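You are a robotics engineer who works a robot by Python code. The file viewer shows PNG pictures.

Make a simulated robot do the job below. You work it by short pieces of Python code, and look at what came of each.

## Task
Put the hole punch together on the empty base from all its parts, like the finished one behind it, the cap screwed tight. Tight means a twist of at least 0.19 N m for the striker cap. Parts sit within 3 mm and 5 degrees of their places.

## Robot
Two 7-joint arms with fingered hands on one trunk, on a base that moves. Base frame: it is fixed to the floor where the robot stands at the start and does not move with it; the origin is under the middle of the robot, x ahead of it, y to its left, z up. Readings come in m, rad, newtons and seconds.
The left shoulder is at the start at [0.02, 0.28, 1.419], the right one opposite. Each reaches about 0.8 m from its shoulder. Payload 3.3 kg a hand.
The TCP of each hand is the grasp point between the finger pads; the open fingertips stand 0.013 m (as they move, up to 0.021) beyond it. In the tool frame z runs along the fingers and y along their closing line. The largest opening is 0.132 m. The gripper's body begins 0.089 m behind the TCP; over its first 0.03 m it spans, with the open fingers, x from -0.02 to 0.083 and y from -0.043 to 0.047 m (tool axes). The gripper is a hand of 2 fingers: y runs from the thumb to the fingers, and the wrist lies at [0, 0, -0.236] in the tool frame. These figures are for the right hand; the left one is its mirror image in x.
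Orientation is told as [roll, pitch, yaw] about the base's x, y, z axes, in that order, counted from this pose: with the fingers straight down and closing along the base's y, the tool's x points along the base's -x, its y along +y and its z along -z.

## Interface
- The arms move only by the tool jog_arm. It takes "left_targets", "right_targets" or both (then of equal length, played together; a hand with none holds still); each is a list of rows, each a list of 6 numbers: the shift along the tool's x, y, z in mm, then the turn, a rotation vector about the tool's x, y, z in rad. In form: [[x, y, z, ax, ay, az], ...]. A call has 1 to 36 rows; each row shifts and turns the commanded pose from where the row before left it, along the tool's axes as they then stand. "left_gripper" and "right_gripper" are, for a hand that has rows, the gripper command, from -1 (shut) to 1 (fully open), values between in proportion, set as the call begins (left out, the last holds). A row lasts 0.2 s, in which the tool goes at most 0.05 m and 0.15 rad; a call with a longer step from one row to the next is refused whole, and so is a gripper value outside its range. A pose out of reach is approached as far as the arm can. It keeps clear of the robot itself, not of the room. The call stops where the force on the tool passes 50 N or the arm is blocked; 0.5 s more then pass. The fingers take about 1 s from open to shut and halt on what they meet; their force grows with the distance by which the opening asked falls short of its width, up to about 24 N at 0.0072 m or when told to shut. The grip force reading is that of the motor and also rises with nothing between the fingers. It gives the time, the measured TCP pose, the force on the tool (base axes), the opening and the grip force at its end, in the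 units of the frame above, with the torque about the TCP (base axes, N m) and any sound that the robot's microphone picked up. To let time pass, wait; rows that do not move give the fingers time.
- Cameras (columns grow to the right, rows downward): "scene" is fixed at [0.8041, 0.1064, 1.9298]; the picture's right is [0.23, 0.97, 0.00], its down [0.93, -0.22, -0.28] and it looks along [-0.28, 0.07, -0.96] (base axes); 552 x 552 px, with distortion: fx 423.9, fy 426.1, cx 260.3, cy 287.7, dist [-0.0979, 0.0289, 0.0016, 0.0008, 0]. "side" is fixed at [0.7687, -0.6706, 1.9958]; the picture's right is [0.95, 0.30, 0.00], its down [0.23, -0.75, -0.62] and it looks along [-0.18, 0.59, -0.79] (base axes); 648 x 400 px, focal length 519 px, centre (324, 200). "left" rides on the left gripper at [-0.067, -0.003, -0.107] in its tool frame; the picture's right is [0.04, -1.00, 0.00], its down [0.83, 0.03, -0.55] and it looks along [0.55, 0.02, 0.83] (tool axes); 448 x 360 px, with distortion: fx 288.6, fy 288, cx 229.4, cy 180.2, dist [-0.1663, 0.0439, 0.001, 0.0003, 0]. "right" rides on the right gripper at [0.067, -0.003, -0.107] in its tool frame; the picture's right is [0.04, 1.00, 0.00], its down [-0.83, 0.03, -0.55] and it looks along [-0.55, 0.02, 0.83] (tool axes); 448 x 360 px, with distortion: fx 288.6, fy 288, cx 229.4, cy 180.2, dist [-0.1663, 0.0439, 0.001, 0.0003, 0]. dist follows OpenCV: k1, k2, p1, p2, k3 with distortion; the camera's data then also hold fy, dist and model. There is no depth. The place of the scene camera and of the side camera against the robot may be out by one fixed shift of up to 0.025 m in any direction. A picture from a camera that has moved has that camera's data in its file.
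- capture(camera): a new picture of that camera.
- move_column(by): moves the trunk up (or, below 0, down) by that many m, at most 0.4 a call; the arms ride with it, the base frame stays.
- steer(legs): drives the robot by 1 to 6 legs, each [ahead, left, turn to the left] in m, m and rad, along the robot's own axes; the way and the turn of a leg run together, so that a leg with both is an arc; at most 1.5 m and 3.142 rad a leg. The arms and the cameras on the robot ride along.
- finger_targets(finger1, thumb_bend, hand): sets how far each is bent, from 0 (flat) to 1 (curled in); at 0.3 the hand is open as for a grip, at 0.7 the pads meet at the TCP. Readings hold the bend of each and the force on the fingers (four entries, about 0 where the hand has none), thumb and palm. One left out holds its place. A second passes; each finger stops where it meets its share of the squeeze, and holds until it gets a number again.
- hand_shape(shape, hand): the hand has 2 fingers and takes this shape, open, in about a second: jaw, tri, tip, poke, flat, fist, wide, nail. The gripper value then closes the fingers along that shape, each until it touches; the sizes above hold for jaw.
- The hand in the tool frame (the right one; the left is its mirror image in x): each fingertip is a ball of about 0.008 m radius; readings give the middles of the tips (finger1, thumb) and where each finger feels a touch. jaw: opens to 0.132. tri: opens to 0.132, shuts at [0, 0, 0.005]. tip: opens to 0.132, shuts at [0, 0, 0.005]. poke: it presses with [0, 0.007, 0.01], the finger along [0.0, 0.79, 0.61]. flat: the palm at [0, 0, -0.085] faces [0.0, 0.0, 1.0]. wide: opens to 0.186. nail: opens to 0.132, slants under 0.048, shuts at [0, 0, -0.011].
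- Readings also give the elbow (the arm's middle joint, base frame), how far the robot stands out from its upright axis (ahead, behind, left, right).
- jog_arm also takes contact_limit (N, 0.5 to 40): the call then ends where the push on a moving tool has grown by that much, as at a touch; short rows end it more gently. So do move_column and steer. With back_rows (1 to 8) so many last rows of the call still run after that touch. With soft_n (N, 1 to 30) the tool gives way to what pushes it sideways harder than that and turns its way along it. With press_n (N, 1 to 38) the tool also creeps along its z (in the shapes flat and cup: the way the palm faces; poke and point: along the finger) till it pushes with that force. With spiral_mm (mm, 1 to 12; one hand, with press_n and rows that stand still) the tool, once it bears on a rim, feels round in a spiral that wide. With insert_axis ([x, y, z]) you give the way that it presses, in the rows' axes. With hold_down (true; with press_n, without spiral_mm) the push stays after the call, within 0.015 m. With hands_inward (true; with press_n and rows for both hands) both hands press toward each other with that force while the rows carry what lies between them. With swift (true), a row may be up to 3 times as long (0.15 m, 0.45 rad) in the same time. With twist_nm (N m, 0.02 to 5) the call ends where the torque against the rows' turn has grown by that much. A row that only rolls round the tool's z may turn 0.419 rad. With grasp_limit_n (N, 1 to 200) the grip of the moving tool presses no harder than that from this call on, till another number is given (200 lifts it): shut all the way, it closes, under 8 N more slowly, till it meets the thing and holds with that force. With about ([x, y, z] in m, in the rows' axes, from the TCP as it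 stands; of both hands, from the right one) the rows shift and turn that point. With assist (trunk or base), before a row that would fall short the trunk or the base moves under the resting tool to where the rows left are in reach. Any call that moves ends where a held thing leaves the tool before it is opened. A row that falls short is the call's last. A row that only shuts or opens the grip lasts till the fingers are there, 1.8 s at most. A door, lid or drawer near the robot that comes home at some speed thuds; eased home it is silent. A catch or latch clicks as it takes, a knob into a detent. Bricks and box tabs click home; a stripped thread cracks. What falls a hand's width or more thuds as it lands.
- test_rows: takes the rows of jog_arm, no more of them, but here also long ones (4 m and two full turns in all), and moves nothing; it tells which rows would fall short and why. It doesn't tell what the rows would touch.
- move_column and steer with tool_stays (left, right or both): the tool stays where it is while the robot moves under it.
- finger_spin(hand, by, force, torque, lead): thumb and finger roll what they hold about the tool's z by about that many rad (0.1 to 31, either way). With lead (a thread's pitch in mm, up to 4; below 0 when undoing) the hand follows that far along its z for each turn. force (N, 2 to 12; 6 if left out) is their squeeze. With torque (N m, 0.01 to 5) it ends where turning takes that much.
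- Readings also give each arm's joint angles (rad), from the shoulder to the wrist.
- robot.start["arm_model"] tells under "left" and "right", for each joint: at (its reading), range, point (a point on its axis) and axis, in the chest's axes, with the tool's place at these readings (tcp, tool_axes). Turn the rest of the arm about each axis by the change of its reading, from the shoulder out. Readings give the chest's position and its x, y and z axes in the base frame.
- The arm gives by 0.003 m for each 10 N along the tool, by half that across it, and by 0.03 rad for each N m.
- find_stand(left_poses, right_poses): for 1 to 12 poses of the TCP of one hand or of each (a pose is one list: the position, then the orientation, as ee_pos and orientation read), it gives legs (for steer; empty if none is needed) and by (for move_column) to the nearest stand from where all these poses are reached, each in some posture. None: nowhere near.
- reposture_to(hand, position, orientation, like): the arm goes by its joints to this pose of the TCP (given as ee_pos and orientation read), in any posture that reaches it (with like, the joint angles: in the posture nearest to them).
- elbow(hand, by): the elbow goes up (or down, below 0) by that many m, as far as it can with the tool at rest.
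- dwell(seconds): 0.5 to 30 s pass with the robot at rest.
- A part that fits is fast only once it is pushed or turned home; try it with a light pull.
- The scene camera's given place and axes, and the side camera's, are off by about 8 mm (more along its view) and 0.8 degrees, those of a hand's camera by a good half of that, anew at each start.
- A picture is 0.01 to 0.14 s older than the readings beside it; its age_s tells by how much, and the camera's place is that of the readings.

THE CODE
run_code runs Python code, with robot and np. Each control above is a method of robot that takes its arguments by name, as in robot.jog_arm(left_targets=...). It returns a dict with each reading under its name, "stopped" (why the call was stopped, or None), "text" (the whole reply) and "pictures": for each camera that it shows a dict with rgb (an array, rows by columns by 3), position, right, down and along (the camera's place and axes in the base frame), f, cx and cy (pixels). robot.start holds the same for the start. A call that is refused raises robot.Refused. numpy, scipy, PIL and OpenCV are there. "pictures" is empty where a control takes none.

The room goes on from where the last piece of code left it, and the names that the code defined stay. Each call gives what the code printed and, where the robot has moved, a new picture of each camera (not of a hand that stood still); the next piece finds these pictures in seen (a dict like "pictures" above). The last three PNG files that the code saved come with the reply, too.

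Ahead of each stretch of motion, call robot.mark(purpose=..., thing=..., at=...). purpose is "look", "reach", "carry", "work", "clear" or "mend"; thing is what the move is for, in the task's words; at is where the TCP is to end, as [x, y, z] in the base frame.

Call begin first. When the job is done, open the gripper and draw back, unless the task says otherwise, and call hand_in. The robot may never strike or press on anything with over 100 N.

Request:
begin()

```text
The code runs in /workdir/runs/start0.
t: 0.0
left_ee_pos: [0.3464, 0.2179, 1.1899]
left_orientation: [0.0, 0.002, -0.002]
left_contact_force: [0.5, 0.1, -0.2]
left_moment: [0.03, 0.0, 0.01]
left_opening: 0.1321
left_finger_force: 0.1
left_shape: jaw
left_bend: [0.3, 0.3]
left_finger forces: [0.0, 0.1, 0.0, 0.1, 0.0, 0.1]
left_fingertips: [[-0.0005, 0.0736, 0.0051], [0.0005, -0.0746, 0.0061]]
left_joint angles: [2.08, 0.518, -1.943, 2.044, -1.274, 0.339, -1.648]
left_elbow: [0.255, 0.402, 1.542]
right_ee_pos: [0.3972, -0.1029, 1.2038]
right_orientation: [-0.003, 0.002, -0.001]
right_contact_force: [-0.1, 0.8, 0.6]
right_moment: [0.03, 0.01, -0.01]
right_opening: 0.1321
right_finger_force: 0.1
right_shape: jaw
right_bend: [0.3, 0.3]
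right_finger forces: [0.0, 0.0, 0.1, 0.1, 0.0, 0.0]
right_fingertips: [[0.0001, 0.0747, 0.004], [0.0001, -0.0743, 0.0047]]
right_joint angles: [2.112, 0.075, -2.021, 1.583, -1.161, 0.531, 1.496]
right_elbow: [0.2771, -0.278, 1.5592]
trunk travel left (down, up): [-0.7, 0.061]
robot x, y, heading: [-0.0012, 0.0003, 0.001]
stands out: [0.438, 0.28, 0.469, 0.344]
chest position: [0.0053, 0.0004, 1.4185]
chest axes: [[1.0, 0.0, -0.0045], [0.0, 1.0, -0.0007], [0.0045, 0.0007, 1.0]]
at 0 s; pictures: scene, right, left, side
```

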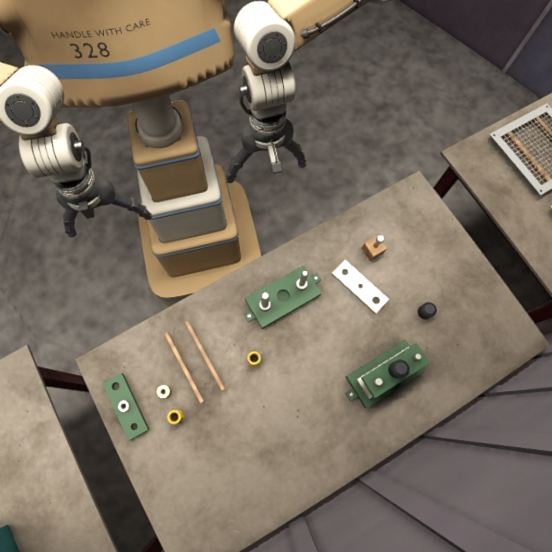

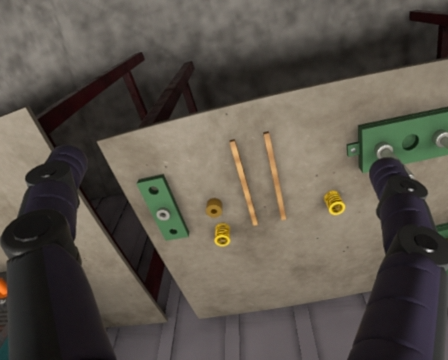

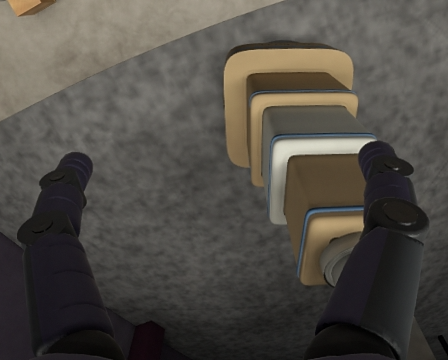

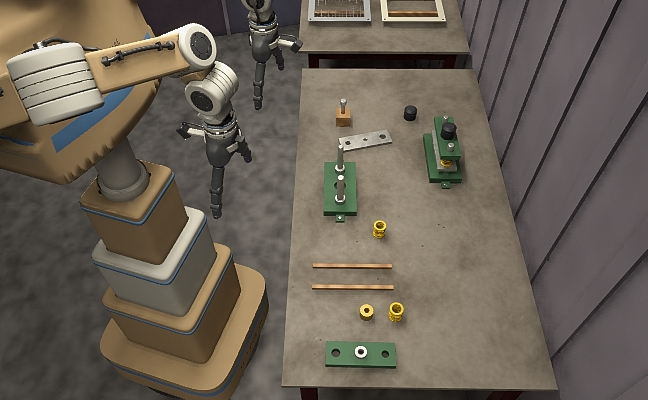

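```python
from PIL import Image
import cv2, json
print(robot.start.keys())
P=robot.start['pictures']
for k,v in P.items():
    print(k,{a:(b if a!='rgb' else b.shape) for a,b in v.items()})
def crop(im,box,s,name):
    x0,y0,x1,y1=box
    c=cv2.resize(im[y0:y1,x0:x1],None,fx=s,fy=s,interpolation=cv2.INTER_CUBIC)
    Image.fromarray(c).save(name)
crop(P['side']['rgb'],(310,85,480,245),6,'a.png')
crop(P['scene']['rgb'],(230,220,450,420),5,'b.png')
crop(P['side']['rgb'],(300,210,430,380),6,'c.png')
print(robot.start['arm_model'])
```

```text
dict_keys(['stopped', 'text', 't', 'left_ee_pos', 'left_orientation', 'left_contact_force', 'left_moment', 'left_opening', 'left_finger_force', 'left_shape', 'left_bend', 'left_finger forces', 'left_fingertips', 'left_joint angles', 'left_elbow', 'right_ee_pos', 'right_orientation', 'right_contact_force', 'right_moment', 'right_opening', 'right_finger_force', 'right_shape', 'right_bend', 'right_finger forces', 'right_fingertips', 'right_joint angles', 'right_elbow', 'trunk travel left (down, up)', 'robot x, y, heading', 'stands out', 'chest position', 'chest axes', 'pictures', 'arm_model'])
scene {'position': array([0.8041, 0.1064, 1.9298]), 'right': array([0.2309, 0.973 , 0.    ]), 'down': array([ 0.9331, -0.2214, -0.2833]), 'along': array([-0.2756,  0.0654, -0.959 ]), 'f': 423.9, 'cx': 260.3, 'cy': 287.7, 'fy': 426.1, 'dist': array([-0.0979,  0.0289,  0.0016,  0.0008,  0.    ]), 'model': 'radial', 'age_s': 0.026, 'rgb': (552, 552, 3)}
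right {'position': array([ 0.3288, -0.1049,  1.3119]), 'right': array([-0.0386,  0.9993, -0.0018]), 'down': array([0.8337, 0.0332, 0.5512]), 'along': array([ 0.5507,  0.0197, -0.8344]), 'f': 288.6, 'cx': 229.4, 'cy': 180.2, 'fy': 288.0, 'dist': array([-0.1663,  0.0439,  0.001 ,  0.0003,  0.    ]), 'model': 'radial', 'age_s': 0.033, 'rgb': (360, 448, 3)}
left {'position': array([0.4144, 0.217 , 1.2977]), 'right': array([-0.04  , -0.9992,  0.0019]), 'down': array([-0.8316,  0.0344,  0.5543]), 'along': array([-0.5539,  0.0207, -0.8323]), 'f': 288.6, 'cx': 229.4, 'cy': 180.2, 'fy': 288.0, 'dist': array([-0.1663,  0.0439,  0.001 ,  0.0003,  0.    ]), 'model': 'radial', 'age_s': 0.038, 'rgb': (360, 448, 3)}
side {'position': array([ 0.7687, -0.6706,  1.9958]), 'right': array([0.9546, 0.2979, 0.    ]), 'down': array([ 0.2346, -0.7518, -0.6162]), 'along': array([-0.1835,  0.5882, -0.7876]), 'f': 518.6, 'cx': 324.0, 'cy': 200.0, 'age_s': 0.051, 'rgb': (400, 648, 3)}
{'left': {'at': [2.08061, 0.51784, -1.9429, 2.04378, -1.27392, 0.33842, -1.64707], 'range': [[-1.15192, 2.96706], [-0.40143, 2.56563], [-2.56563, 2.56563], [0.03491, 2.51327], [-1.46608, 1.46608], [-2.00713, 2.00713], [-3.00197, 3.00197]], 'point': [[0.0145, 0.2131, 0.0011], [0.0145, 0.2792, 0.0012], [0.0806, 0.3224, 0.0385], [0.2513, 0.4003, 0.123], [0.3119, 0.2151, 0.0781], [0.3358, 0.2169, 0.0115], [0.3362, 0.217, -0.0435]], 'axis': [[0.0, -1.0, -0.0007], [-0.4913, -0.0006, 0.871], [-0.7568, -0.4947, -0.4273], [0.301, 0.3165, -0.8996], [-0.938, -0.0717, -0.3391], [-0.0763, 0.9971, 0.0002], [-0.0075, -0.0008, 1.0]], 'slides': [False, False, False, False, False, False, False], 'tcp': [0.3376, 0.2171, -0.2248], 'tool_axes': [[-1.0, -0.0002, -0.0075], [-0.0002, 1.0, 0.0008], [0.0075, 0.0008, -1.0]]}, 'right': {'at': [2.11132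, 0.07505, -2.02039, 1.58301, -1.16012, 0.53058, 1.49627], 'range': [[-1.15192, 2.96706], [-0.40143, 2.56563], [-2.56563, 2.56563], [0.03491, 2.51327], [-1.46608, 1.46608], [-2.00713, 2.00713], [-3.00197, 3.00197]], 'point': [[0.0145, -0.2152, 0.0008], [0.0145, -0.2812, 0.0008], [0.089, -0.2878, 0.0459], [0.2709, -0.2777, 0.1416], [0.3491, -0.1015, 0.0883], [0.3852, -0.1042, 0.0275], [0.3856, -0.1042, -0.0275]], 'axis': [[0.0, -1.0, -0.0007], [0.5179, 0.0006, -0.8554], [0.853, -0.0753, 0.5164], [-0.4386, 0.4329, 0.7876], [0.8564, -0.0643, 0.5122], [0.0747, 0.9972, 0.0004], [0.0072, -0.0001, -1.0]], 'slides': [False, False, False, False, False, False, False], 'tcp': [0.3869, -0.1042, -0.2088], 'tool_axes': [[-1.0, 0.0003, -0.0072], [0.0003, 1.0, -0.0001], [0.0072, -0.0001, -1.0]]}}
at 0 s; pictures: a.png, b.png, c.png
```

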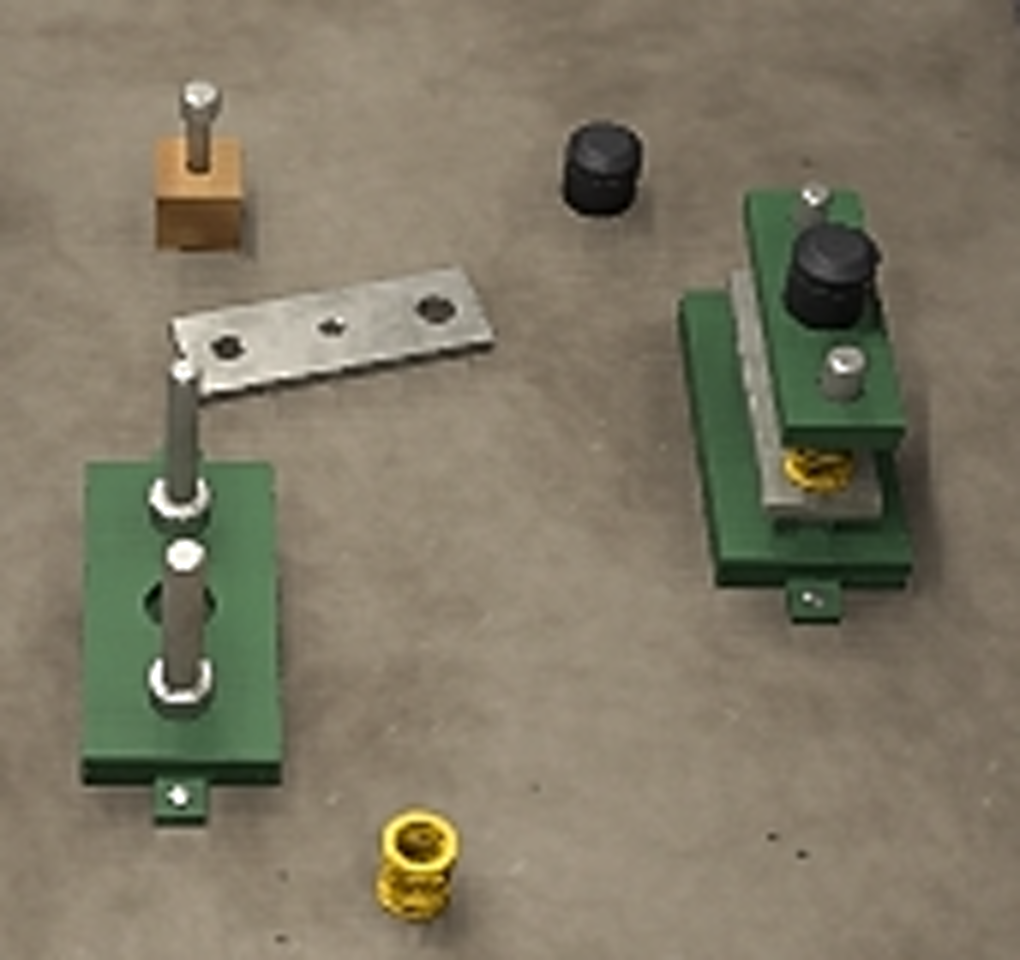

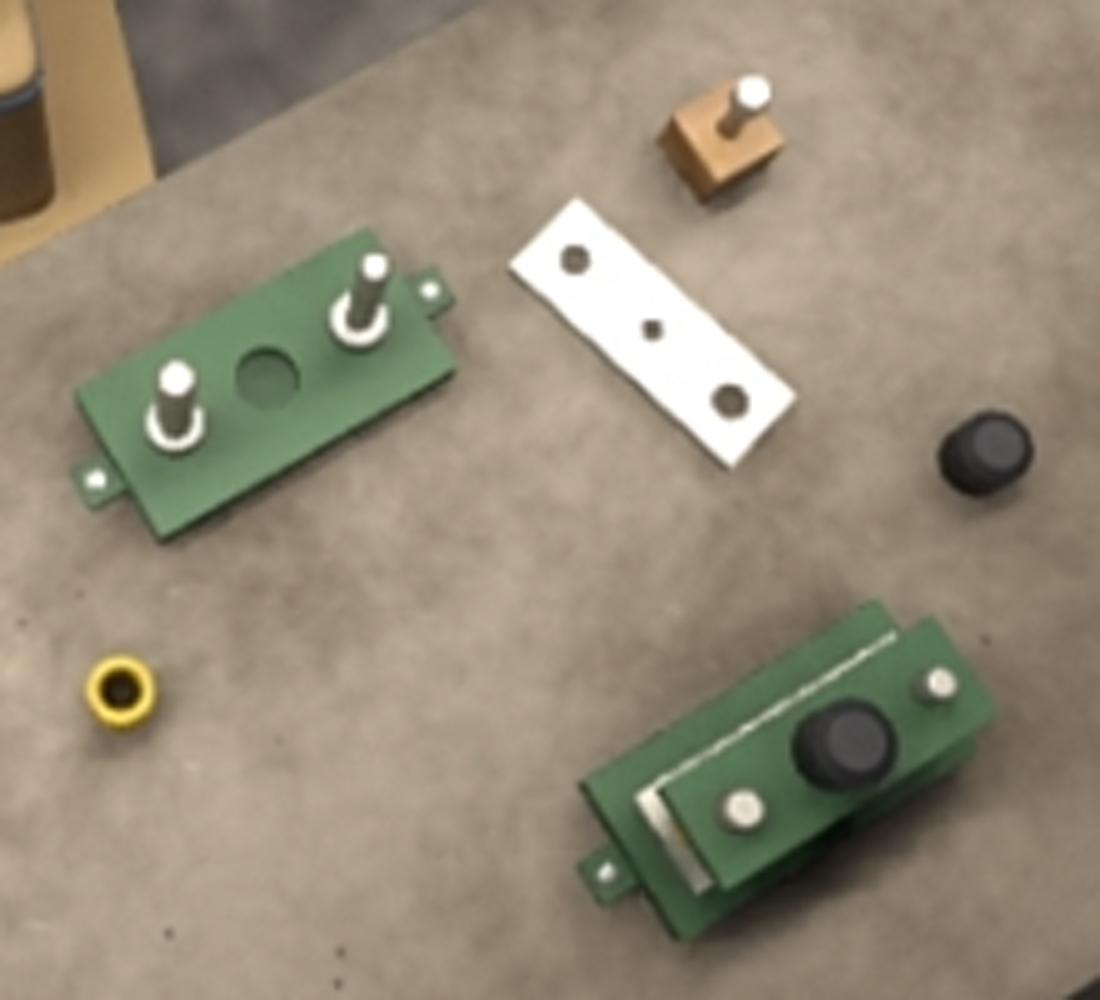

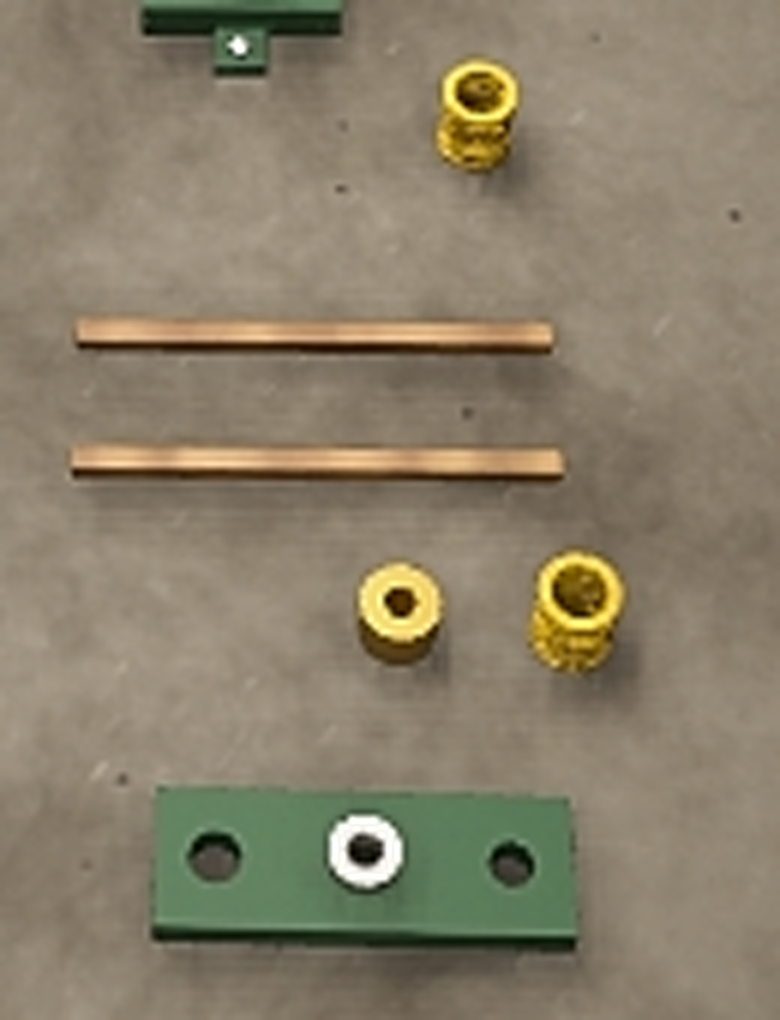

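```python
def avg(cam,n=8):
    ims=[];p=None
    for i in range(n):
        r=robot.capture(camera=cam); p=r['pictures'][cam]; ims.append(p['rgb'].astype(np.float32))
    q=dict(p); q['rgb']=np.clip(np.mean(ims,0),0,255).astype(np.uint8); q['f32']=np.mean(ims,0)
    return q
S0={c:avg(c) for c in ['scene','side','right']}
def crop(im,box,s,name,gam=1.0,grid=0):
    x0,y0,x1,y1=box
    c=cv2.resize(im[y0:y1,x0:x1],None,fx=s,fy=s,interpolation=cv2.INTER_LANCZOS4)
    if gam!=1: c=(255*(np.clip(c,0,255)/255.)**gam)
    c=np.clip(c,0,255).astype(np.uint8).copy()
    if grid:
        for x in range((x0//grid+1)*grid,x1,grid):
            X=int((x-x0+.5)*s); cv2.line(c,(X,0),(X,8),(255,0,0),1); cv2.putText(c,str(x),(X-12,20),0,.4,(255,0,0),1)
        for y in range((y0//grid+1)*grid,y1,grid):
            Y=int((y-y0+.5)*s); cv2.line(c,(0,Y),(8,Y),(255,0,0),1); cv2.putText(c,str(y),(10,Y+4),0,.4,(255,0,0),1)
    Image.fromarray(c).save(name)
crop(S0['side']['rgb'],(400,100,480,195),11,'a.png',0.7,10)
crop(S0['scene']['rgb'],(335,330,440,415),10,'b.png',0.7,10)
crop(S0['right']['rgb'],(120,90,448,270),4,'c.png',0.8,20)
```

```text
at 0 s; pictures: a.png, b.png, c.png
```

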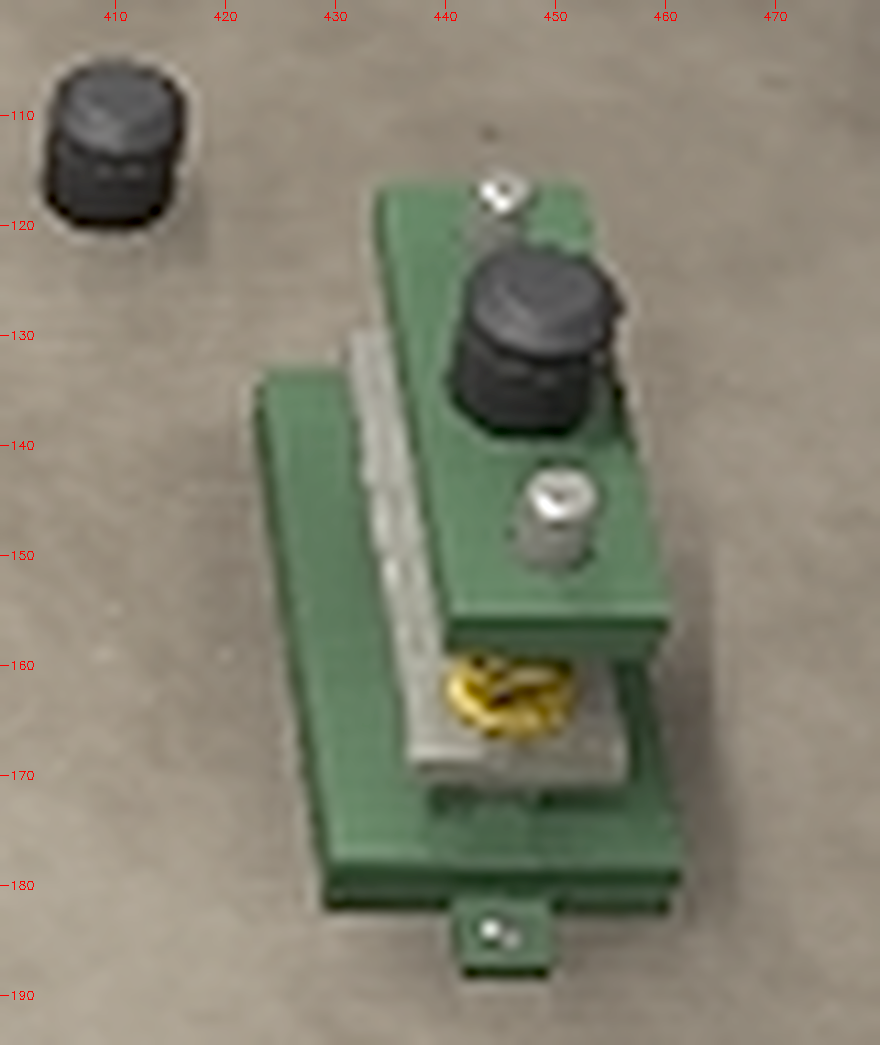

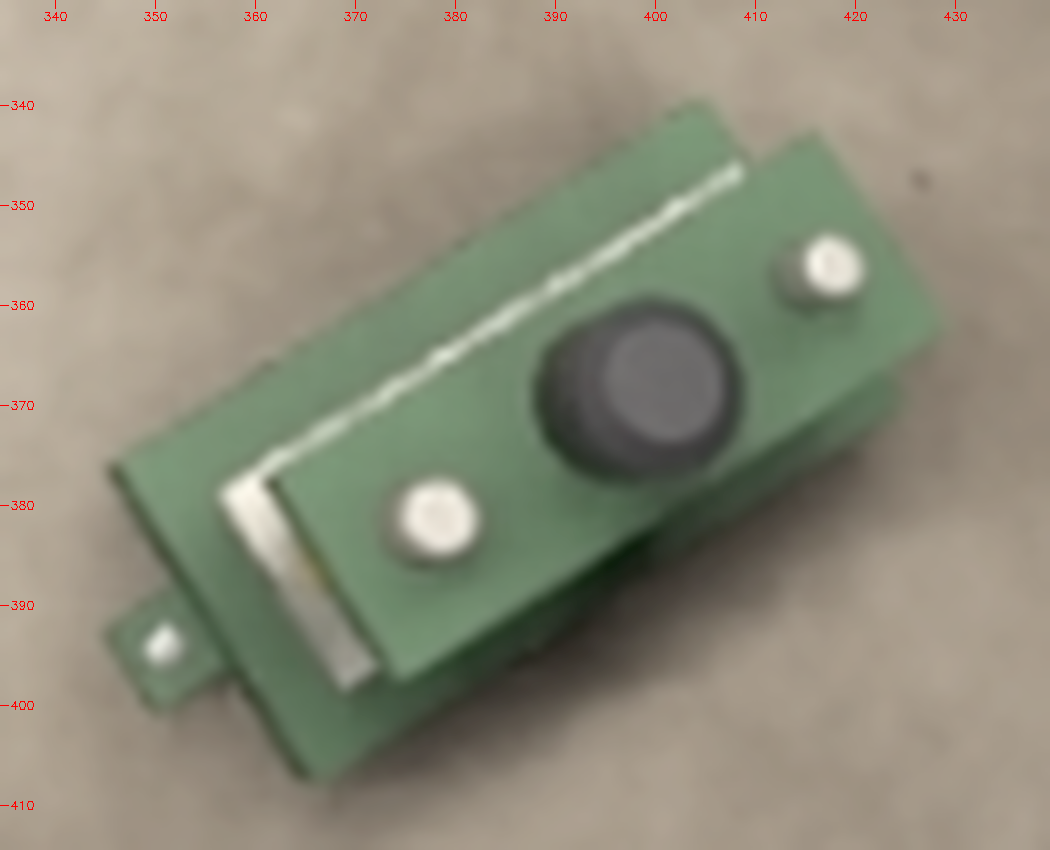

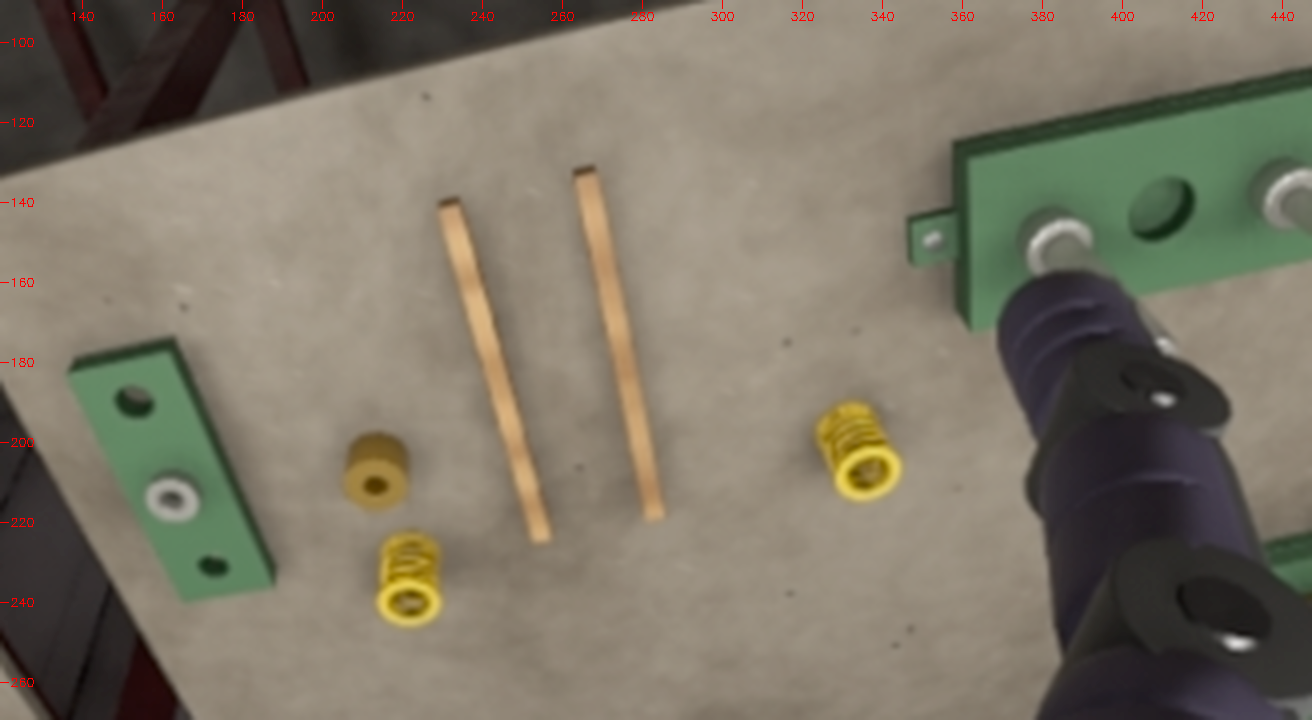

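```python
crop(S0['scene']['rgb'],(235,225,400,335),8,'a.png',1.0,10)
crop(S0['scene']['rgb'],(95,315,270,450),7,'b.png',1.0,10)
crop(S0['side']['rgb'],(315,92,400,242),8,'c.png',1.0,10)
```

```text
at 0 s; pictures: a.png, b.png, c.png
```

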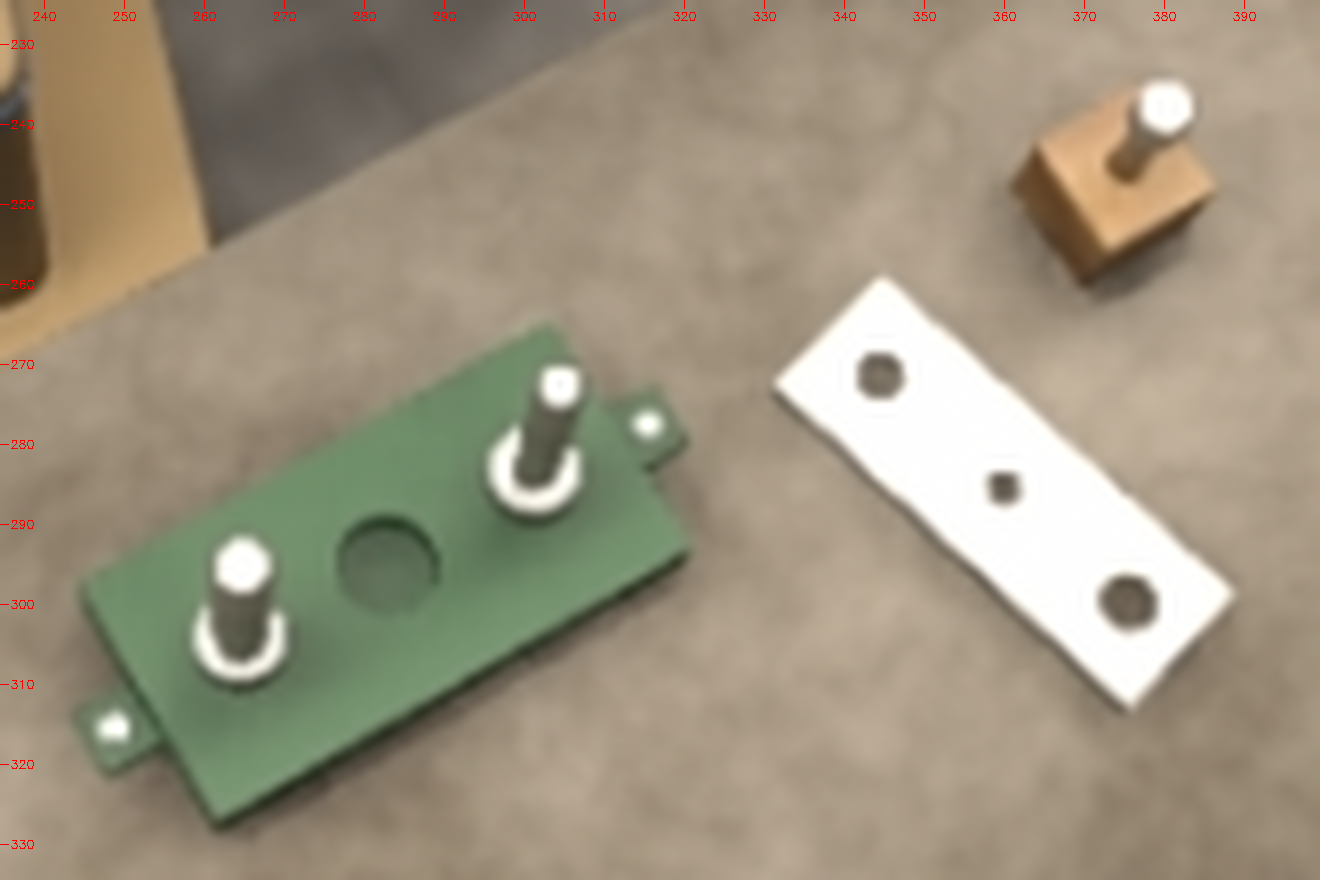

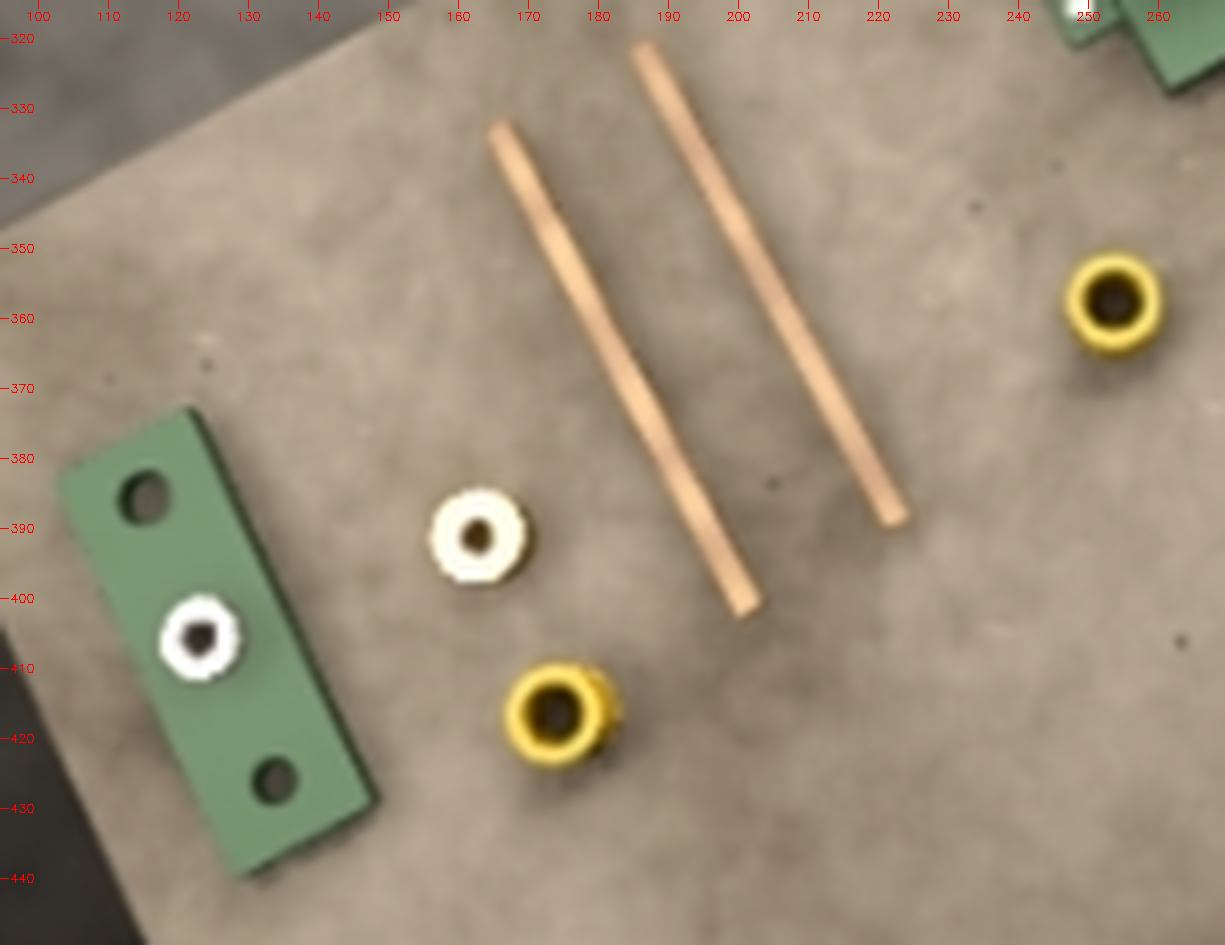

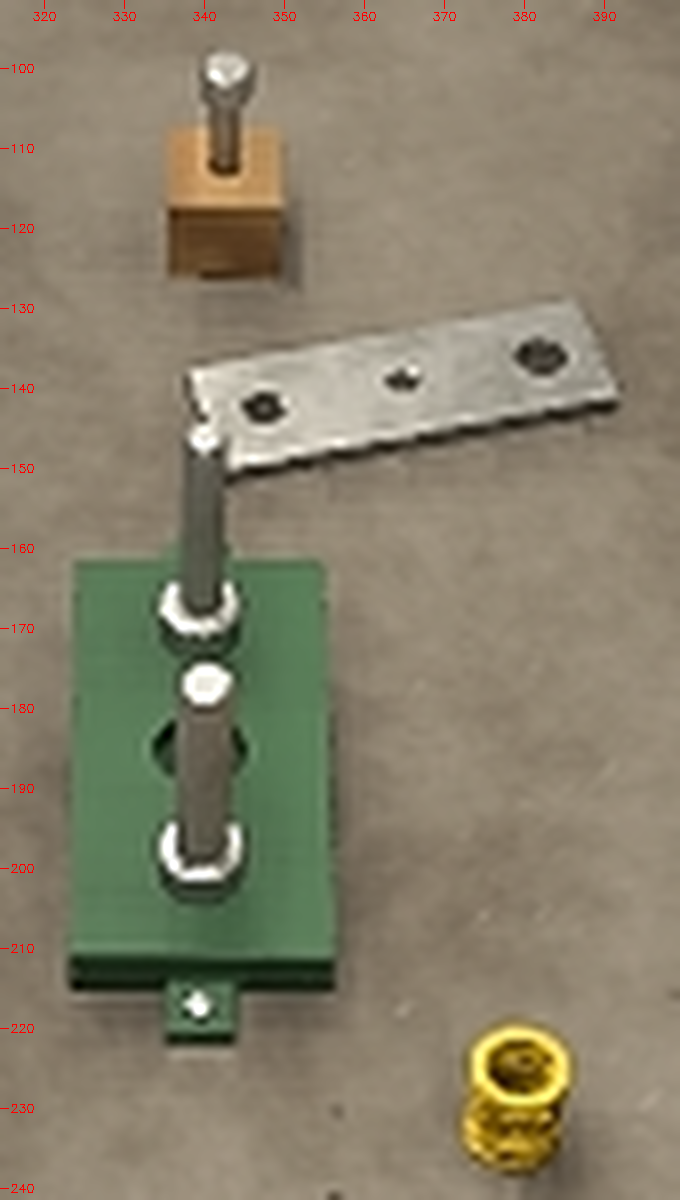

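```python
crop(S0['side']['rgb'],(300,235,445,375),8,'a.png',1.0,10)
crop(S0['scene']['rgb'],(405,290,450,335),12,'b.png',0.7,10)
im=np.hstack([cv2.resize(S0['scene']['rgb'],None,fx=1.5,fy=1.5), cv2.copyMakeBorder(cv2.resize(S0['side']['rgb'],None,fx=1.5,fy=1.5),0,828-600,0,0,0)])
Image.fromarray(im).save('c.png')
```

```text
at 0 s; pictures: a.png, b.png, c.png
```

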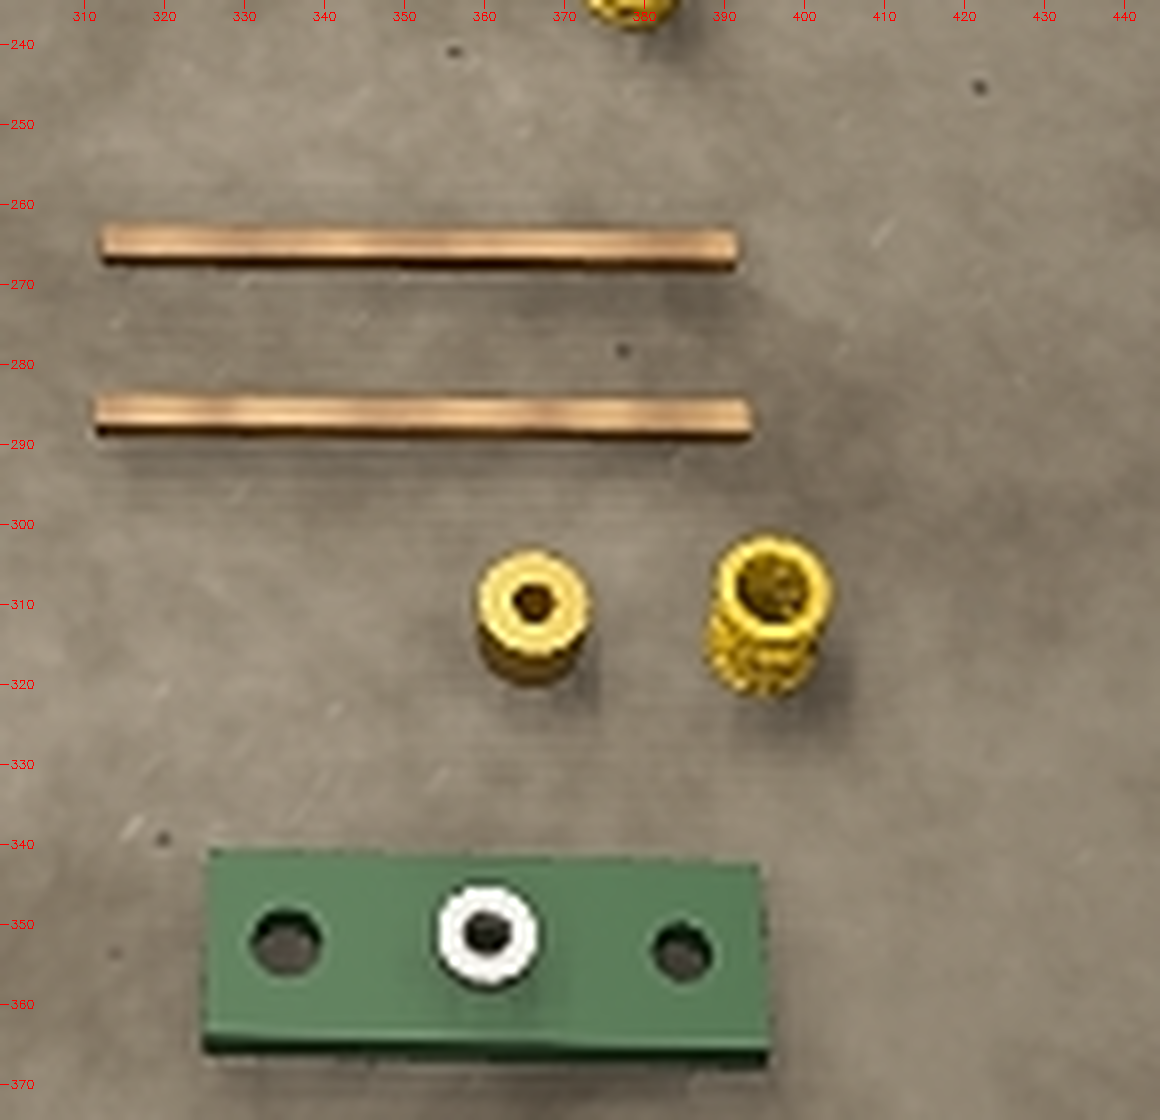

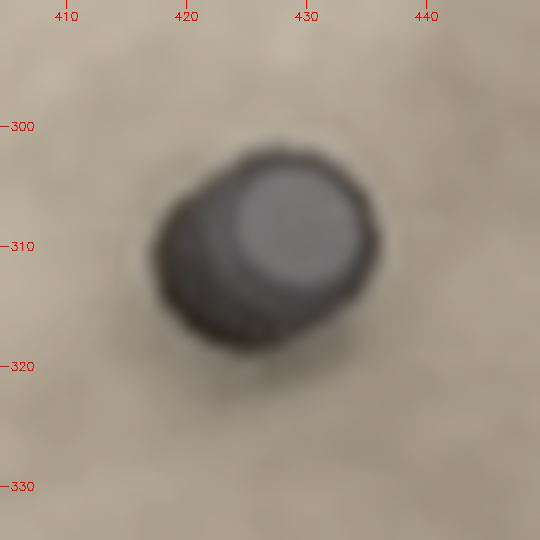

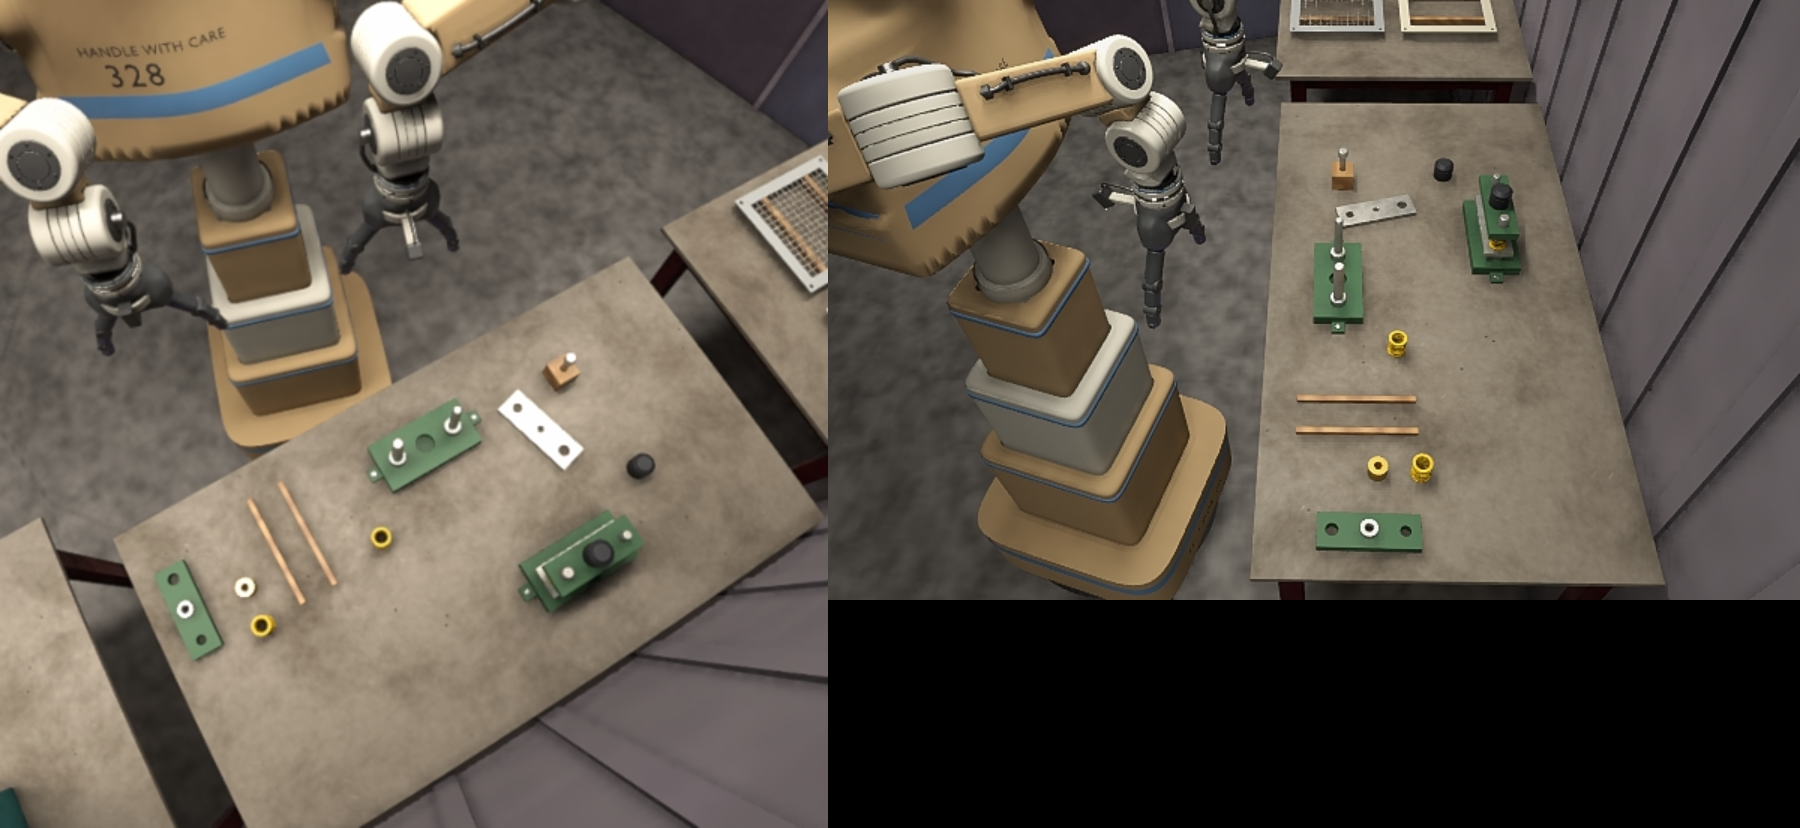

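```python
from scipy.spatial.transform import Rotation as Rot
from scipy.optimize import least_squares
np.set_printoptions(precision=4,suppress=True,linewidth=160)
def camR(p): return np.array([p['right'],p['down'],p['along']],float)
def proj(p,X,d=None):
    X=np.atleast_2d(X).astype(float); R=camR(p); c=np.array(p['position'],float)
    Y=(X-c)@R.T
    if d is not None: Y=(Y-d[:3])@Rot.from_rotvec(d[3:6]).as_matrix()
    x=Y[:,0]/Y[:,2]; y=Y[:,1]/Y[:,2]
    if 'dist' in p:
        k1,k2,p1,p2,k3=p['dist']; r2=x*x+y*y; g=1+k1*r2+k2*r2*r2+k3*r2**3
        x,y=x*g+2*p1*x*y+p2*(r2+2*x*x), y*g+p1*(r2+2*y*y)+2*p2*x*y
    return np.c_[p['f']*x+p['cx'],p.get('fy',p['f'])*y+p['cy']]
def ray(p,uv,d=None):
    K=np.array([[p['f'],0,p['cx']],[0,p.get('fy',p['f']),p['cy']],[0,0,1]])
    n=cv2.undistortPointsIter(np.array(uv,float).reshape(1,1,2),K,np.array(p.get('dist',np.zeros(5)),float),None,None,(3,50,1e-10))[0,0]
    v=np.r_[n,1.]; o=np.zeros(3)
    if d is not None: v=Rot.from_rotvec(d[3:6]).as_matrix()@v; o=d[:3]
    R=camR(p); v=R.T@v
    return np.array(p['position'])+R.T@o, v/np.linalg.norm(v)
def onz(p,uv,z,d=None):
    o,v=ray(p,uv,d); return o+v*(z-o[2])/v[2]
def px(x0,y0,s,D): return {k:(x0+v[0]/s-.5,y0+v[1]/s-.5) for k,v in D.items()}
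obs={'scene':{},'side':{},'right':{}}
obs['scene'].update(px(235,225,8,dict(pK=(242,564),pN=(560,385),scR=(113,726),scL=(647,424),bNR=(80,588),bNL=(549,320),bFL=(690,547),bFR=(217,820),pocket=(387,565),cK=(240,636),cN=(534,468),sS=(880,375),sC=(1003,488),sB=(1128,602),s1=(883,274),s3=(1130,710),s4=(1236,594),punch=(1166,106),k1=(1036,146),k2=(1106,252))))
obs['scene'].update(px(95,315,7,dict(sp1=(1114,301),sp2=(555,714),die=(477,536),neck=(200,637),tB=(144,497),tS=(275,780),t1=(187,407),t2=(53,474),t3=(237,879),t4=(372,801),d1=(976,207),d2=(773,484),d3=(1181,642),d4=(207,366))))
obs['scene'].update(px(405,290,12,dict(cap=(298,224))))
obs['scene'].update(px(335,330,10,dict(mcap=(665,383),mK=(438,517),mN=(833,265),msc=(163,645),mt1=(277,481),mt2=(402,682),mt3=(813,130),mb1=(117,463),mb2=(700,97),ms1=(221,492),ms2=(347,690),d5=(921,181))))
obs['side'].update(px(315,92,8,dict(punch=(227,68),pN=(205,437),pK=(206,683),scR=(198,1003),bNR=(70,955),bNL=(74,562),bFL=(327,562),bFR=(335,957),pocket=(199,748),cK=(201,850),cN=(199,606),sS=(263,407),sC=(403,378),sB=(541,356),s1=(188,372),s4=(573,297),s3=(620,397),sp1=(520,1065),k1=(167,207),k2=(285,207))))
obs['side'].update(px(300,235,8,dict(die=(534,602),sp2=(773,586),neck=(487,933),tB=(286,941),tS=(683,951),t1=(208,849),t2=(203,1033),t3=(771,1046),t4=(760,864),d1=(454,51),d2=(623,351),d3=(979,88),d4=(163,839))))
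obs['side'].update(px(400,100,11,dict(cap=(120,97),mcap=(545,285),mK=(562,492),mN=(503,189),msc=(497,932),mt1=(447,615),mt2=(672,615),mt3=(380,187),mb1=(327,866),mb2=(260,371),ms1=(410,758),ms2=(628,758),d5=(490,132))))
obs['right'].update(px(120,90,4,dict(neck=(172,499),tB=(134,401),tS=(213,566),die=(376,485),sp2=(409,602),sp1=(866,470),scR=(933,239),bNR=(968,157),pocket=(1161,208),d1=(787,342),d2=(579,467),d3=(790,593),d4=(184,306),t1=(172,349),t2=(68,372),t3=(186,602),t4=(275,585))))
names=[k for k in obs['scene'] if k in obs['side']]
cams=['scene','side','right']
X0=np.array([onz(S0['scene'],obs['scene'][k],0.85) for k in names])
level=[['d1','d2','d3','d4','d5'],['bNR','bNL','bFL','bFR','pocket','mb1','mb2'],['pK','pN','mK','mN'],['sS','sC','sB','s1','s3','s4'],['tB','tS','t1','t2','t3','t4'],['sp1','sp2'],['cK','cN'],['scR','msc']]
def res(v):
    D=v[:18].reshape(3,6); X=v[18:].reshape(-1,3); r=[]
    for c,d in zip(cams,D):
        ks=[k for k in names if k in obs[c]]
        r.append(((proj(S0[c],X[[names.index(k) for k in ks]],d)-np.array([obs[c][k] for k in ks]))/0.3).ravel())
        r.append(d[:3]/(0.012 if c!='right' else 0.003)); r.append(d[3:]/(0.009 if c!='right' else 0.006))
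    for L in level:
        z=X[[names.index(k) for k in L],2]; r.append((z-z.mean())/0.0003)
    return np.concatenate(r)
s=least_squares(res,np.r_[np.zeros(18),X0.ravel()],loss='soft_l1')
D0=dict(zip(cams,s.x[:18].reshape(3,6))); W=dict(zip(names,s.x[18:].reshape(-1,3)))
print(s.cost,D0)
for k in names: print(k,W[k],[np.round(proj(S0[c],W[k],D0[c])[0]-obs[c][k],1).tolist() for c in cams if k in obs[c]])
for a,b in [('pK','pN'),('cK','cN'),('sS','sB'),('tB','tS'),('s3','s4'),('s1','s4'),('t1','t2'),('t1','t4'),('bNR','bNL'),('bNR','bFR'),('mK','mN'),('k1','k2')]:
    v=W[b]-W[a]; print(a,b,np.linalg.norm(v).round(4),np.degrees(np.arctan2(v[1],v[0])).round(1))
```

```text
103.54331137585041 {'scene': array([-0.0024, -0.0081, -0.0035, -0.0022, -0.0045,  0.0026]), 'side': array([-0.0026,  0.003 ,  0.0001, -0.0016, -0.0048, -0.0002]), 'right': array([ 0.0002,  0.0003,  0.0004,  0.0001, -0.0009, -0.0002])}
pK [0.5402 0.1728 0.9689] [[0.0, -0.0], [0.0, 0.0]]
pN [0.5087 0.2786 0.9688] [[-0.0, 0.0], [-0.0, -0.0]]
scR [0.5533 0.1272 0.8563] [[0.1, -0.1], [0.0, 0.3], [0.0, 0.0]]
bNR [0.5079 0.1267 0.8679] [[-0.0, -0.4], [-0.0, -0.1], [-0.1, 0.2]]
bNL [0.4555 0.2986 0.8679] [[-0.2, -0.0], [0.1, -0.2]]
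bFL [0.5426 0.3241 0.868 ] [[0.2, 0.2], [-0.4, 0.2]]
bFR [0.5937 0.1522 0.8679] [[0.0, 0.1], [-0.1, 0.0]]
pocket [0.5248 0.2263 0.868 ] [[0.2, -0.1], [0.2, 0.1], [-0.1, -0.2]]
cK [0.5403 0.1725 0.8819] [[-0.0, 0.1], [-0.1, -0.0]]
cN [0.5082 0.2786 0.8819] [[0.0, 0.0], [-0.1, -0.0]]
sS [0.4968 0.4048 0.856 ] [[0.1, 0.0], [-0.1, 0.0]]
sC [0.5441 0.434  0.856 ] [[0.2, -0.0], [-0.1, 0.4]]
sB [0.5914 0.4626 0.856 ] [[0.1, 0.0], [-0.1, 0.1]]
s1 [0.4633 0.4156 0.856 ] [[-0.0, 0.3], [-0.2, -0.4]]
s3 [0.6258 0.4516 0.856 ] [[-0.2, -0.1], [0.2, -0.2]]
s4 [0.5966 0.4984 0.856 ] [[-0.1, -0.2], [0.3, -0.0]]
punch [0.453  0.4992 0.9344] [[0.0, 0.0], [-0.0, -0.0]]
k1 [0.4386 0.472  0.8828] [[-0.0, -0.1], [0.1, 0.1]]
k2 [0.4821 0.4818 0.8867] [[0.0, 0.2], [-0.2, -0.1]]
sp1 [0.6659 0.1143 0.8851] [[-0.1, -0.1], [-0.1, 0.3], [0.3, 0.5]]
sp2 [ 0.7595 -0.1046  0.8852] [[-0.0, 0.0], [0.0, 0.3], [0.3, -0.1]]
die [ 0.6933 -0.1231  0.8716] [[-0.0, -0.0], [0.0, 0.0], [0.1, 0.0]]
neck [ 0.706  -0.2252  0.8731] [[-0.0, 0.1], [-0.1, 0.0], [0.1, 0.0]]
tB [ 0.6526 -0.2406  0.863 ] [[0.0, 0.1], [0.0, 0.2], [0.1, -0.3]]
tS [ 0.7595 -0.2099  0.863 ] [[-0.0, 0.2], [-0.1, 0.1], [0.2, -0.4]]
t1 [ 0.6234 -0.2203  0.8627] [[0.0, -0.3], [0.1, -0.2], [-0.3, 0.2]]
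t2 [ 0.6377 -0.2719  0.8628] [[0.2, 0.3], [-0.1, -0.2], [-0.2, -0.1]]
t3 [ 0.789  -0.2284  0.8628] [[0.1, 0.1], [-0.0, -0.1], [-0.2, 0.0]]
t4 [ 0.7738 -0.1778  0.8628] [[-0.1, 0.2], [-0.3, -0.2], [0.0, 0.2]]
d1 [0.6165 0.0729 0.8478] [[-0.1, 0.1], [0.1, -0.1], [0.0, -0.1]]
d2 [ 0.6969 -0.02    0.8477] [[-0.1, -0.1], [0.1, 0.0], [0.0, -0.0]]
d3 [0.7844 0.1104 0.8477] [[0.0, -0.1], [0.1, -0.2], [-0.1, -0.0]]
d4 [ 0.6083 -0.2156  0.8477] [[-0.1, -0.1], [0.1, -0.0], [-0.0, 0.0]]
cap [0.6508 0.5852 0.88  ] [[0.0, 0.2], [-0.2, -0.1]]
mcap [0.779  0.4282 0.9862] [[-0.0, -0.0], [0.0, 0.0]]
mK [0.7947 0.3746 0.9689] [[0.1, 0.0], [-0.1, 0.1]]
mN [0.7629 0.4804 0.9688] [[-0.1, 0.1], [0.0, -0.2]]
msc [0.8073 0.3289 0.8562] [[-0.2, -0.1], [0.2, -0.2]]
mt1 [0.7769 0.3465 0.9474] [[-0.1, -0.4], [0.8, 0.1]]
mt2 [0.8279 0.3607 0.9497] [[0.0, 0.0], [-0.1, -0.0]]
mt3 [0.7311 0.4945 0.9477] [[0.0, 0.1], [-0.2, -0.1]]
mb1 [0.7618 0.3277 0.8679] [[-0.2, -0.2], [0.4, -0.2]]
mb2 [0.7102 0.5    0.8679] [[-0.0, -0.0], [0.0, -0.0]]
ms1 [0.7754 0.3453 0.8947] [[-0.0, -0.2], [0.3, 0.1]]
ms2 [0.828  0.3613 0.8953] [[-0.0, -0.0], [0.1, 0.0]]
d5 [0.7442 0.5586 0.8478] [[0.5, 0.1], [-7.6, 16.0]]
pK pN 0.1104 106.6
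cK cN 0.1108 106.8
sS sB 0.1109 31.4
tB tS 0.1112 16.0
s3 s4 0.0552 122.0
s1 s4 0.157 31.8
t1 t2 0.0536 -74.5
t1 t4 0.1563 15.8
bNR bNL 0.1797 107.0
bNR bFR 0.0895 16.6
mK mN 0.1105 106.7
k1 k2 0.0448 12.8
at 0 s; pictures: none, as the robot has not moved
```

```python
ZT=0.848
for uv in [(76,359),(419,171),(548,345)]:
    p=onz(S0['scene'],uv,ZT,D0['scene']); print('corner',p)
TH=np.radians(16.7); U=np.array([np.cos(TH),np.sin(TH),0]); V=np.array([-np.sin(TH),np.cos(TH),0])
for uv in [(76,359),(419,171)]:
    p=onz(S0['scene'],uv,ZT,D0['scene']); print(p@U,p@V)
for uv in [(152,293),(258,255),(160,297),(200,292)]:
    print('base',[onz(S0['scene'],uv,z,D0['scene']) for z in (0.1,0.2,0.3)])
def pose(p,yaw,z=None):
    p=list(map(float,p)); 
    if z is not None: p[2]=z
    return p+[0,0,float(np.radians(yaw))]
Rp=[pose(W['die'],60,0.875),pose(W['pocket'],65,0.885),pose(W['pocket'],65,1.02),pose(W['sp1'],60,0.88),pose(W['sp2'],60,0.88),pose(W['neck'],16,0.865),pose(W['pocket'],106.7,1.0),pose(W['pN'],100,1.02),pose(W['pN'],100,0.93)]
Lp=[pose(W['sC'],211.4,0.865),pose(W['pocket'],106.7,1.0),pose(W['pocket'],106.7,0.9),pose(W['punch'],150,0.93),pose(W['cap'],150,0.875),pose(W['pocket'],106.7,1.06)]
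print(robot.find_stand(left_poses=Lp,right_poses=Rp))
print(robot.find_stand(right_poses=Rp))
print(robot.find_stand(left_poses=Lp))
```

```text
corner [ 0.5606 -0.3376  0.848 ]
corner [0.2461 0.7154 0.848 ]
corner [0.8185 0.8842 0.848 ]
0.43991446071936324 -0.48440401281516443
0.44134706218066194 0.6145395036145173
base [array([ 0.1812, -0.2616,  0.1   ]), array([ 0.2147, -0.2416,  0.2   ]), array([ 0.2483, -0.2216,  0.3   ])]
base [array([0.117 , 0.2475, 0.1   ]), array([0.154 , 0.2398, 0.2   ]), array([0.1911, 0.232 , 0.3   ])]
base [array([ 0.2082, -0.229 ,  0.1   ]), array([ 0.2403, -0.2108,  0.2   ]), array([ 0.2723, -0.1926,  0.3   ])]
base [array([ 0.2278, -0.0478,  0.1   ]), array([ 0.2588, -0.0394,  0.2   ]), array([ 0.2898, -0.031 ,  0.3   ])]
{'stopped': None, 'text': 'legs: None\nby: None', 'legs': None, 'by': None, 'pictures': {}}
{'stopped': None, 'text': 'legs: [[0.225, 0.15, 0.0], [0.0, 0.0, 0.524]]\nby: -0.1', 'legs': [[0.225, 0.15, 0.0], [0.0, 0.0, 0.524]], 'by': -0.1, 'pictures': {}}
{'stopped': None, 'text': 'legs: [[0.225, 0.075, 0.0]]\nby: -0.3', 'legs': [[0.225, 0.075, 0.0]], 'by': -0.3, 'pictures': {}}
at 0 s; pictures: scene, side
```

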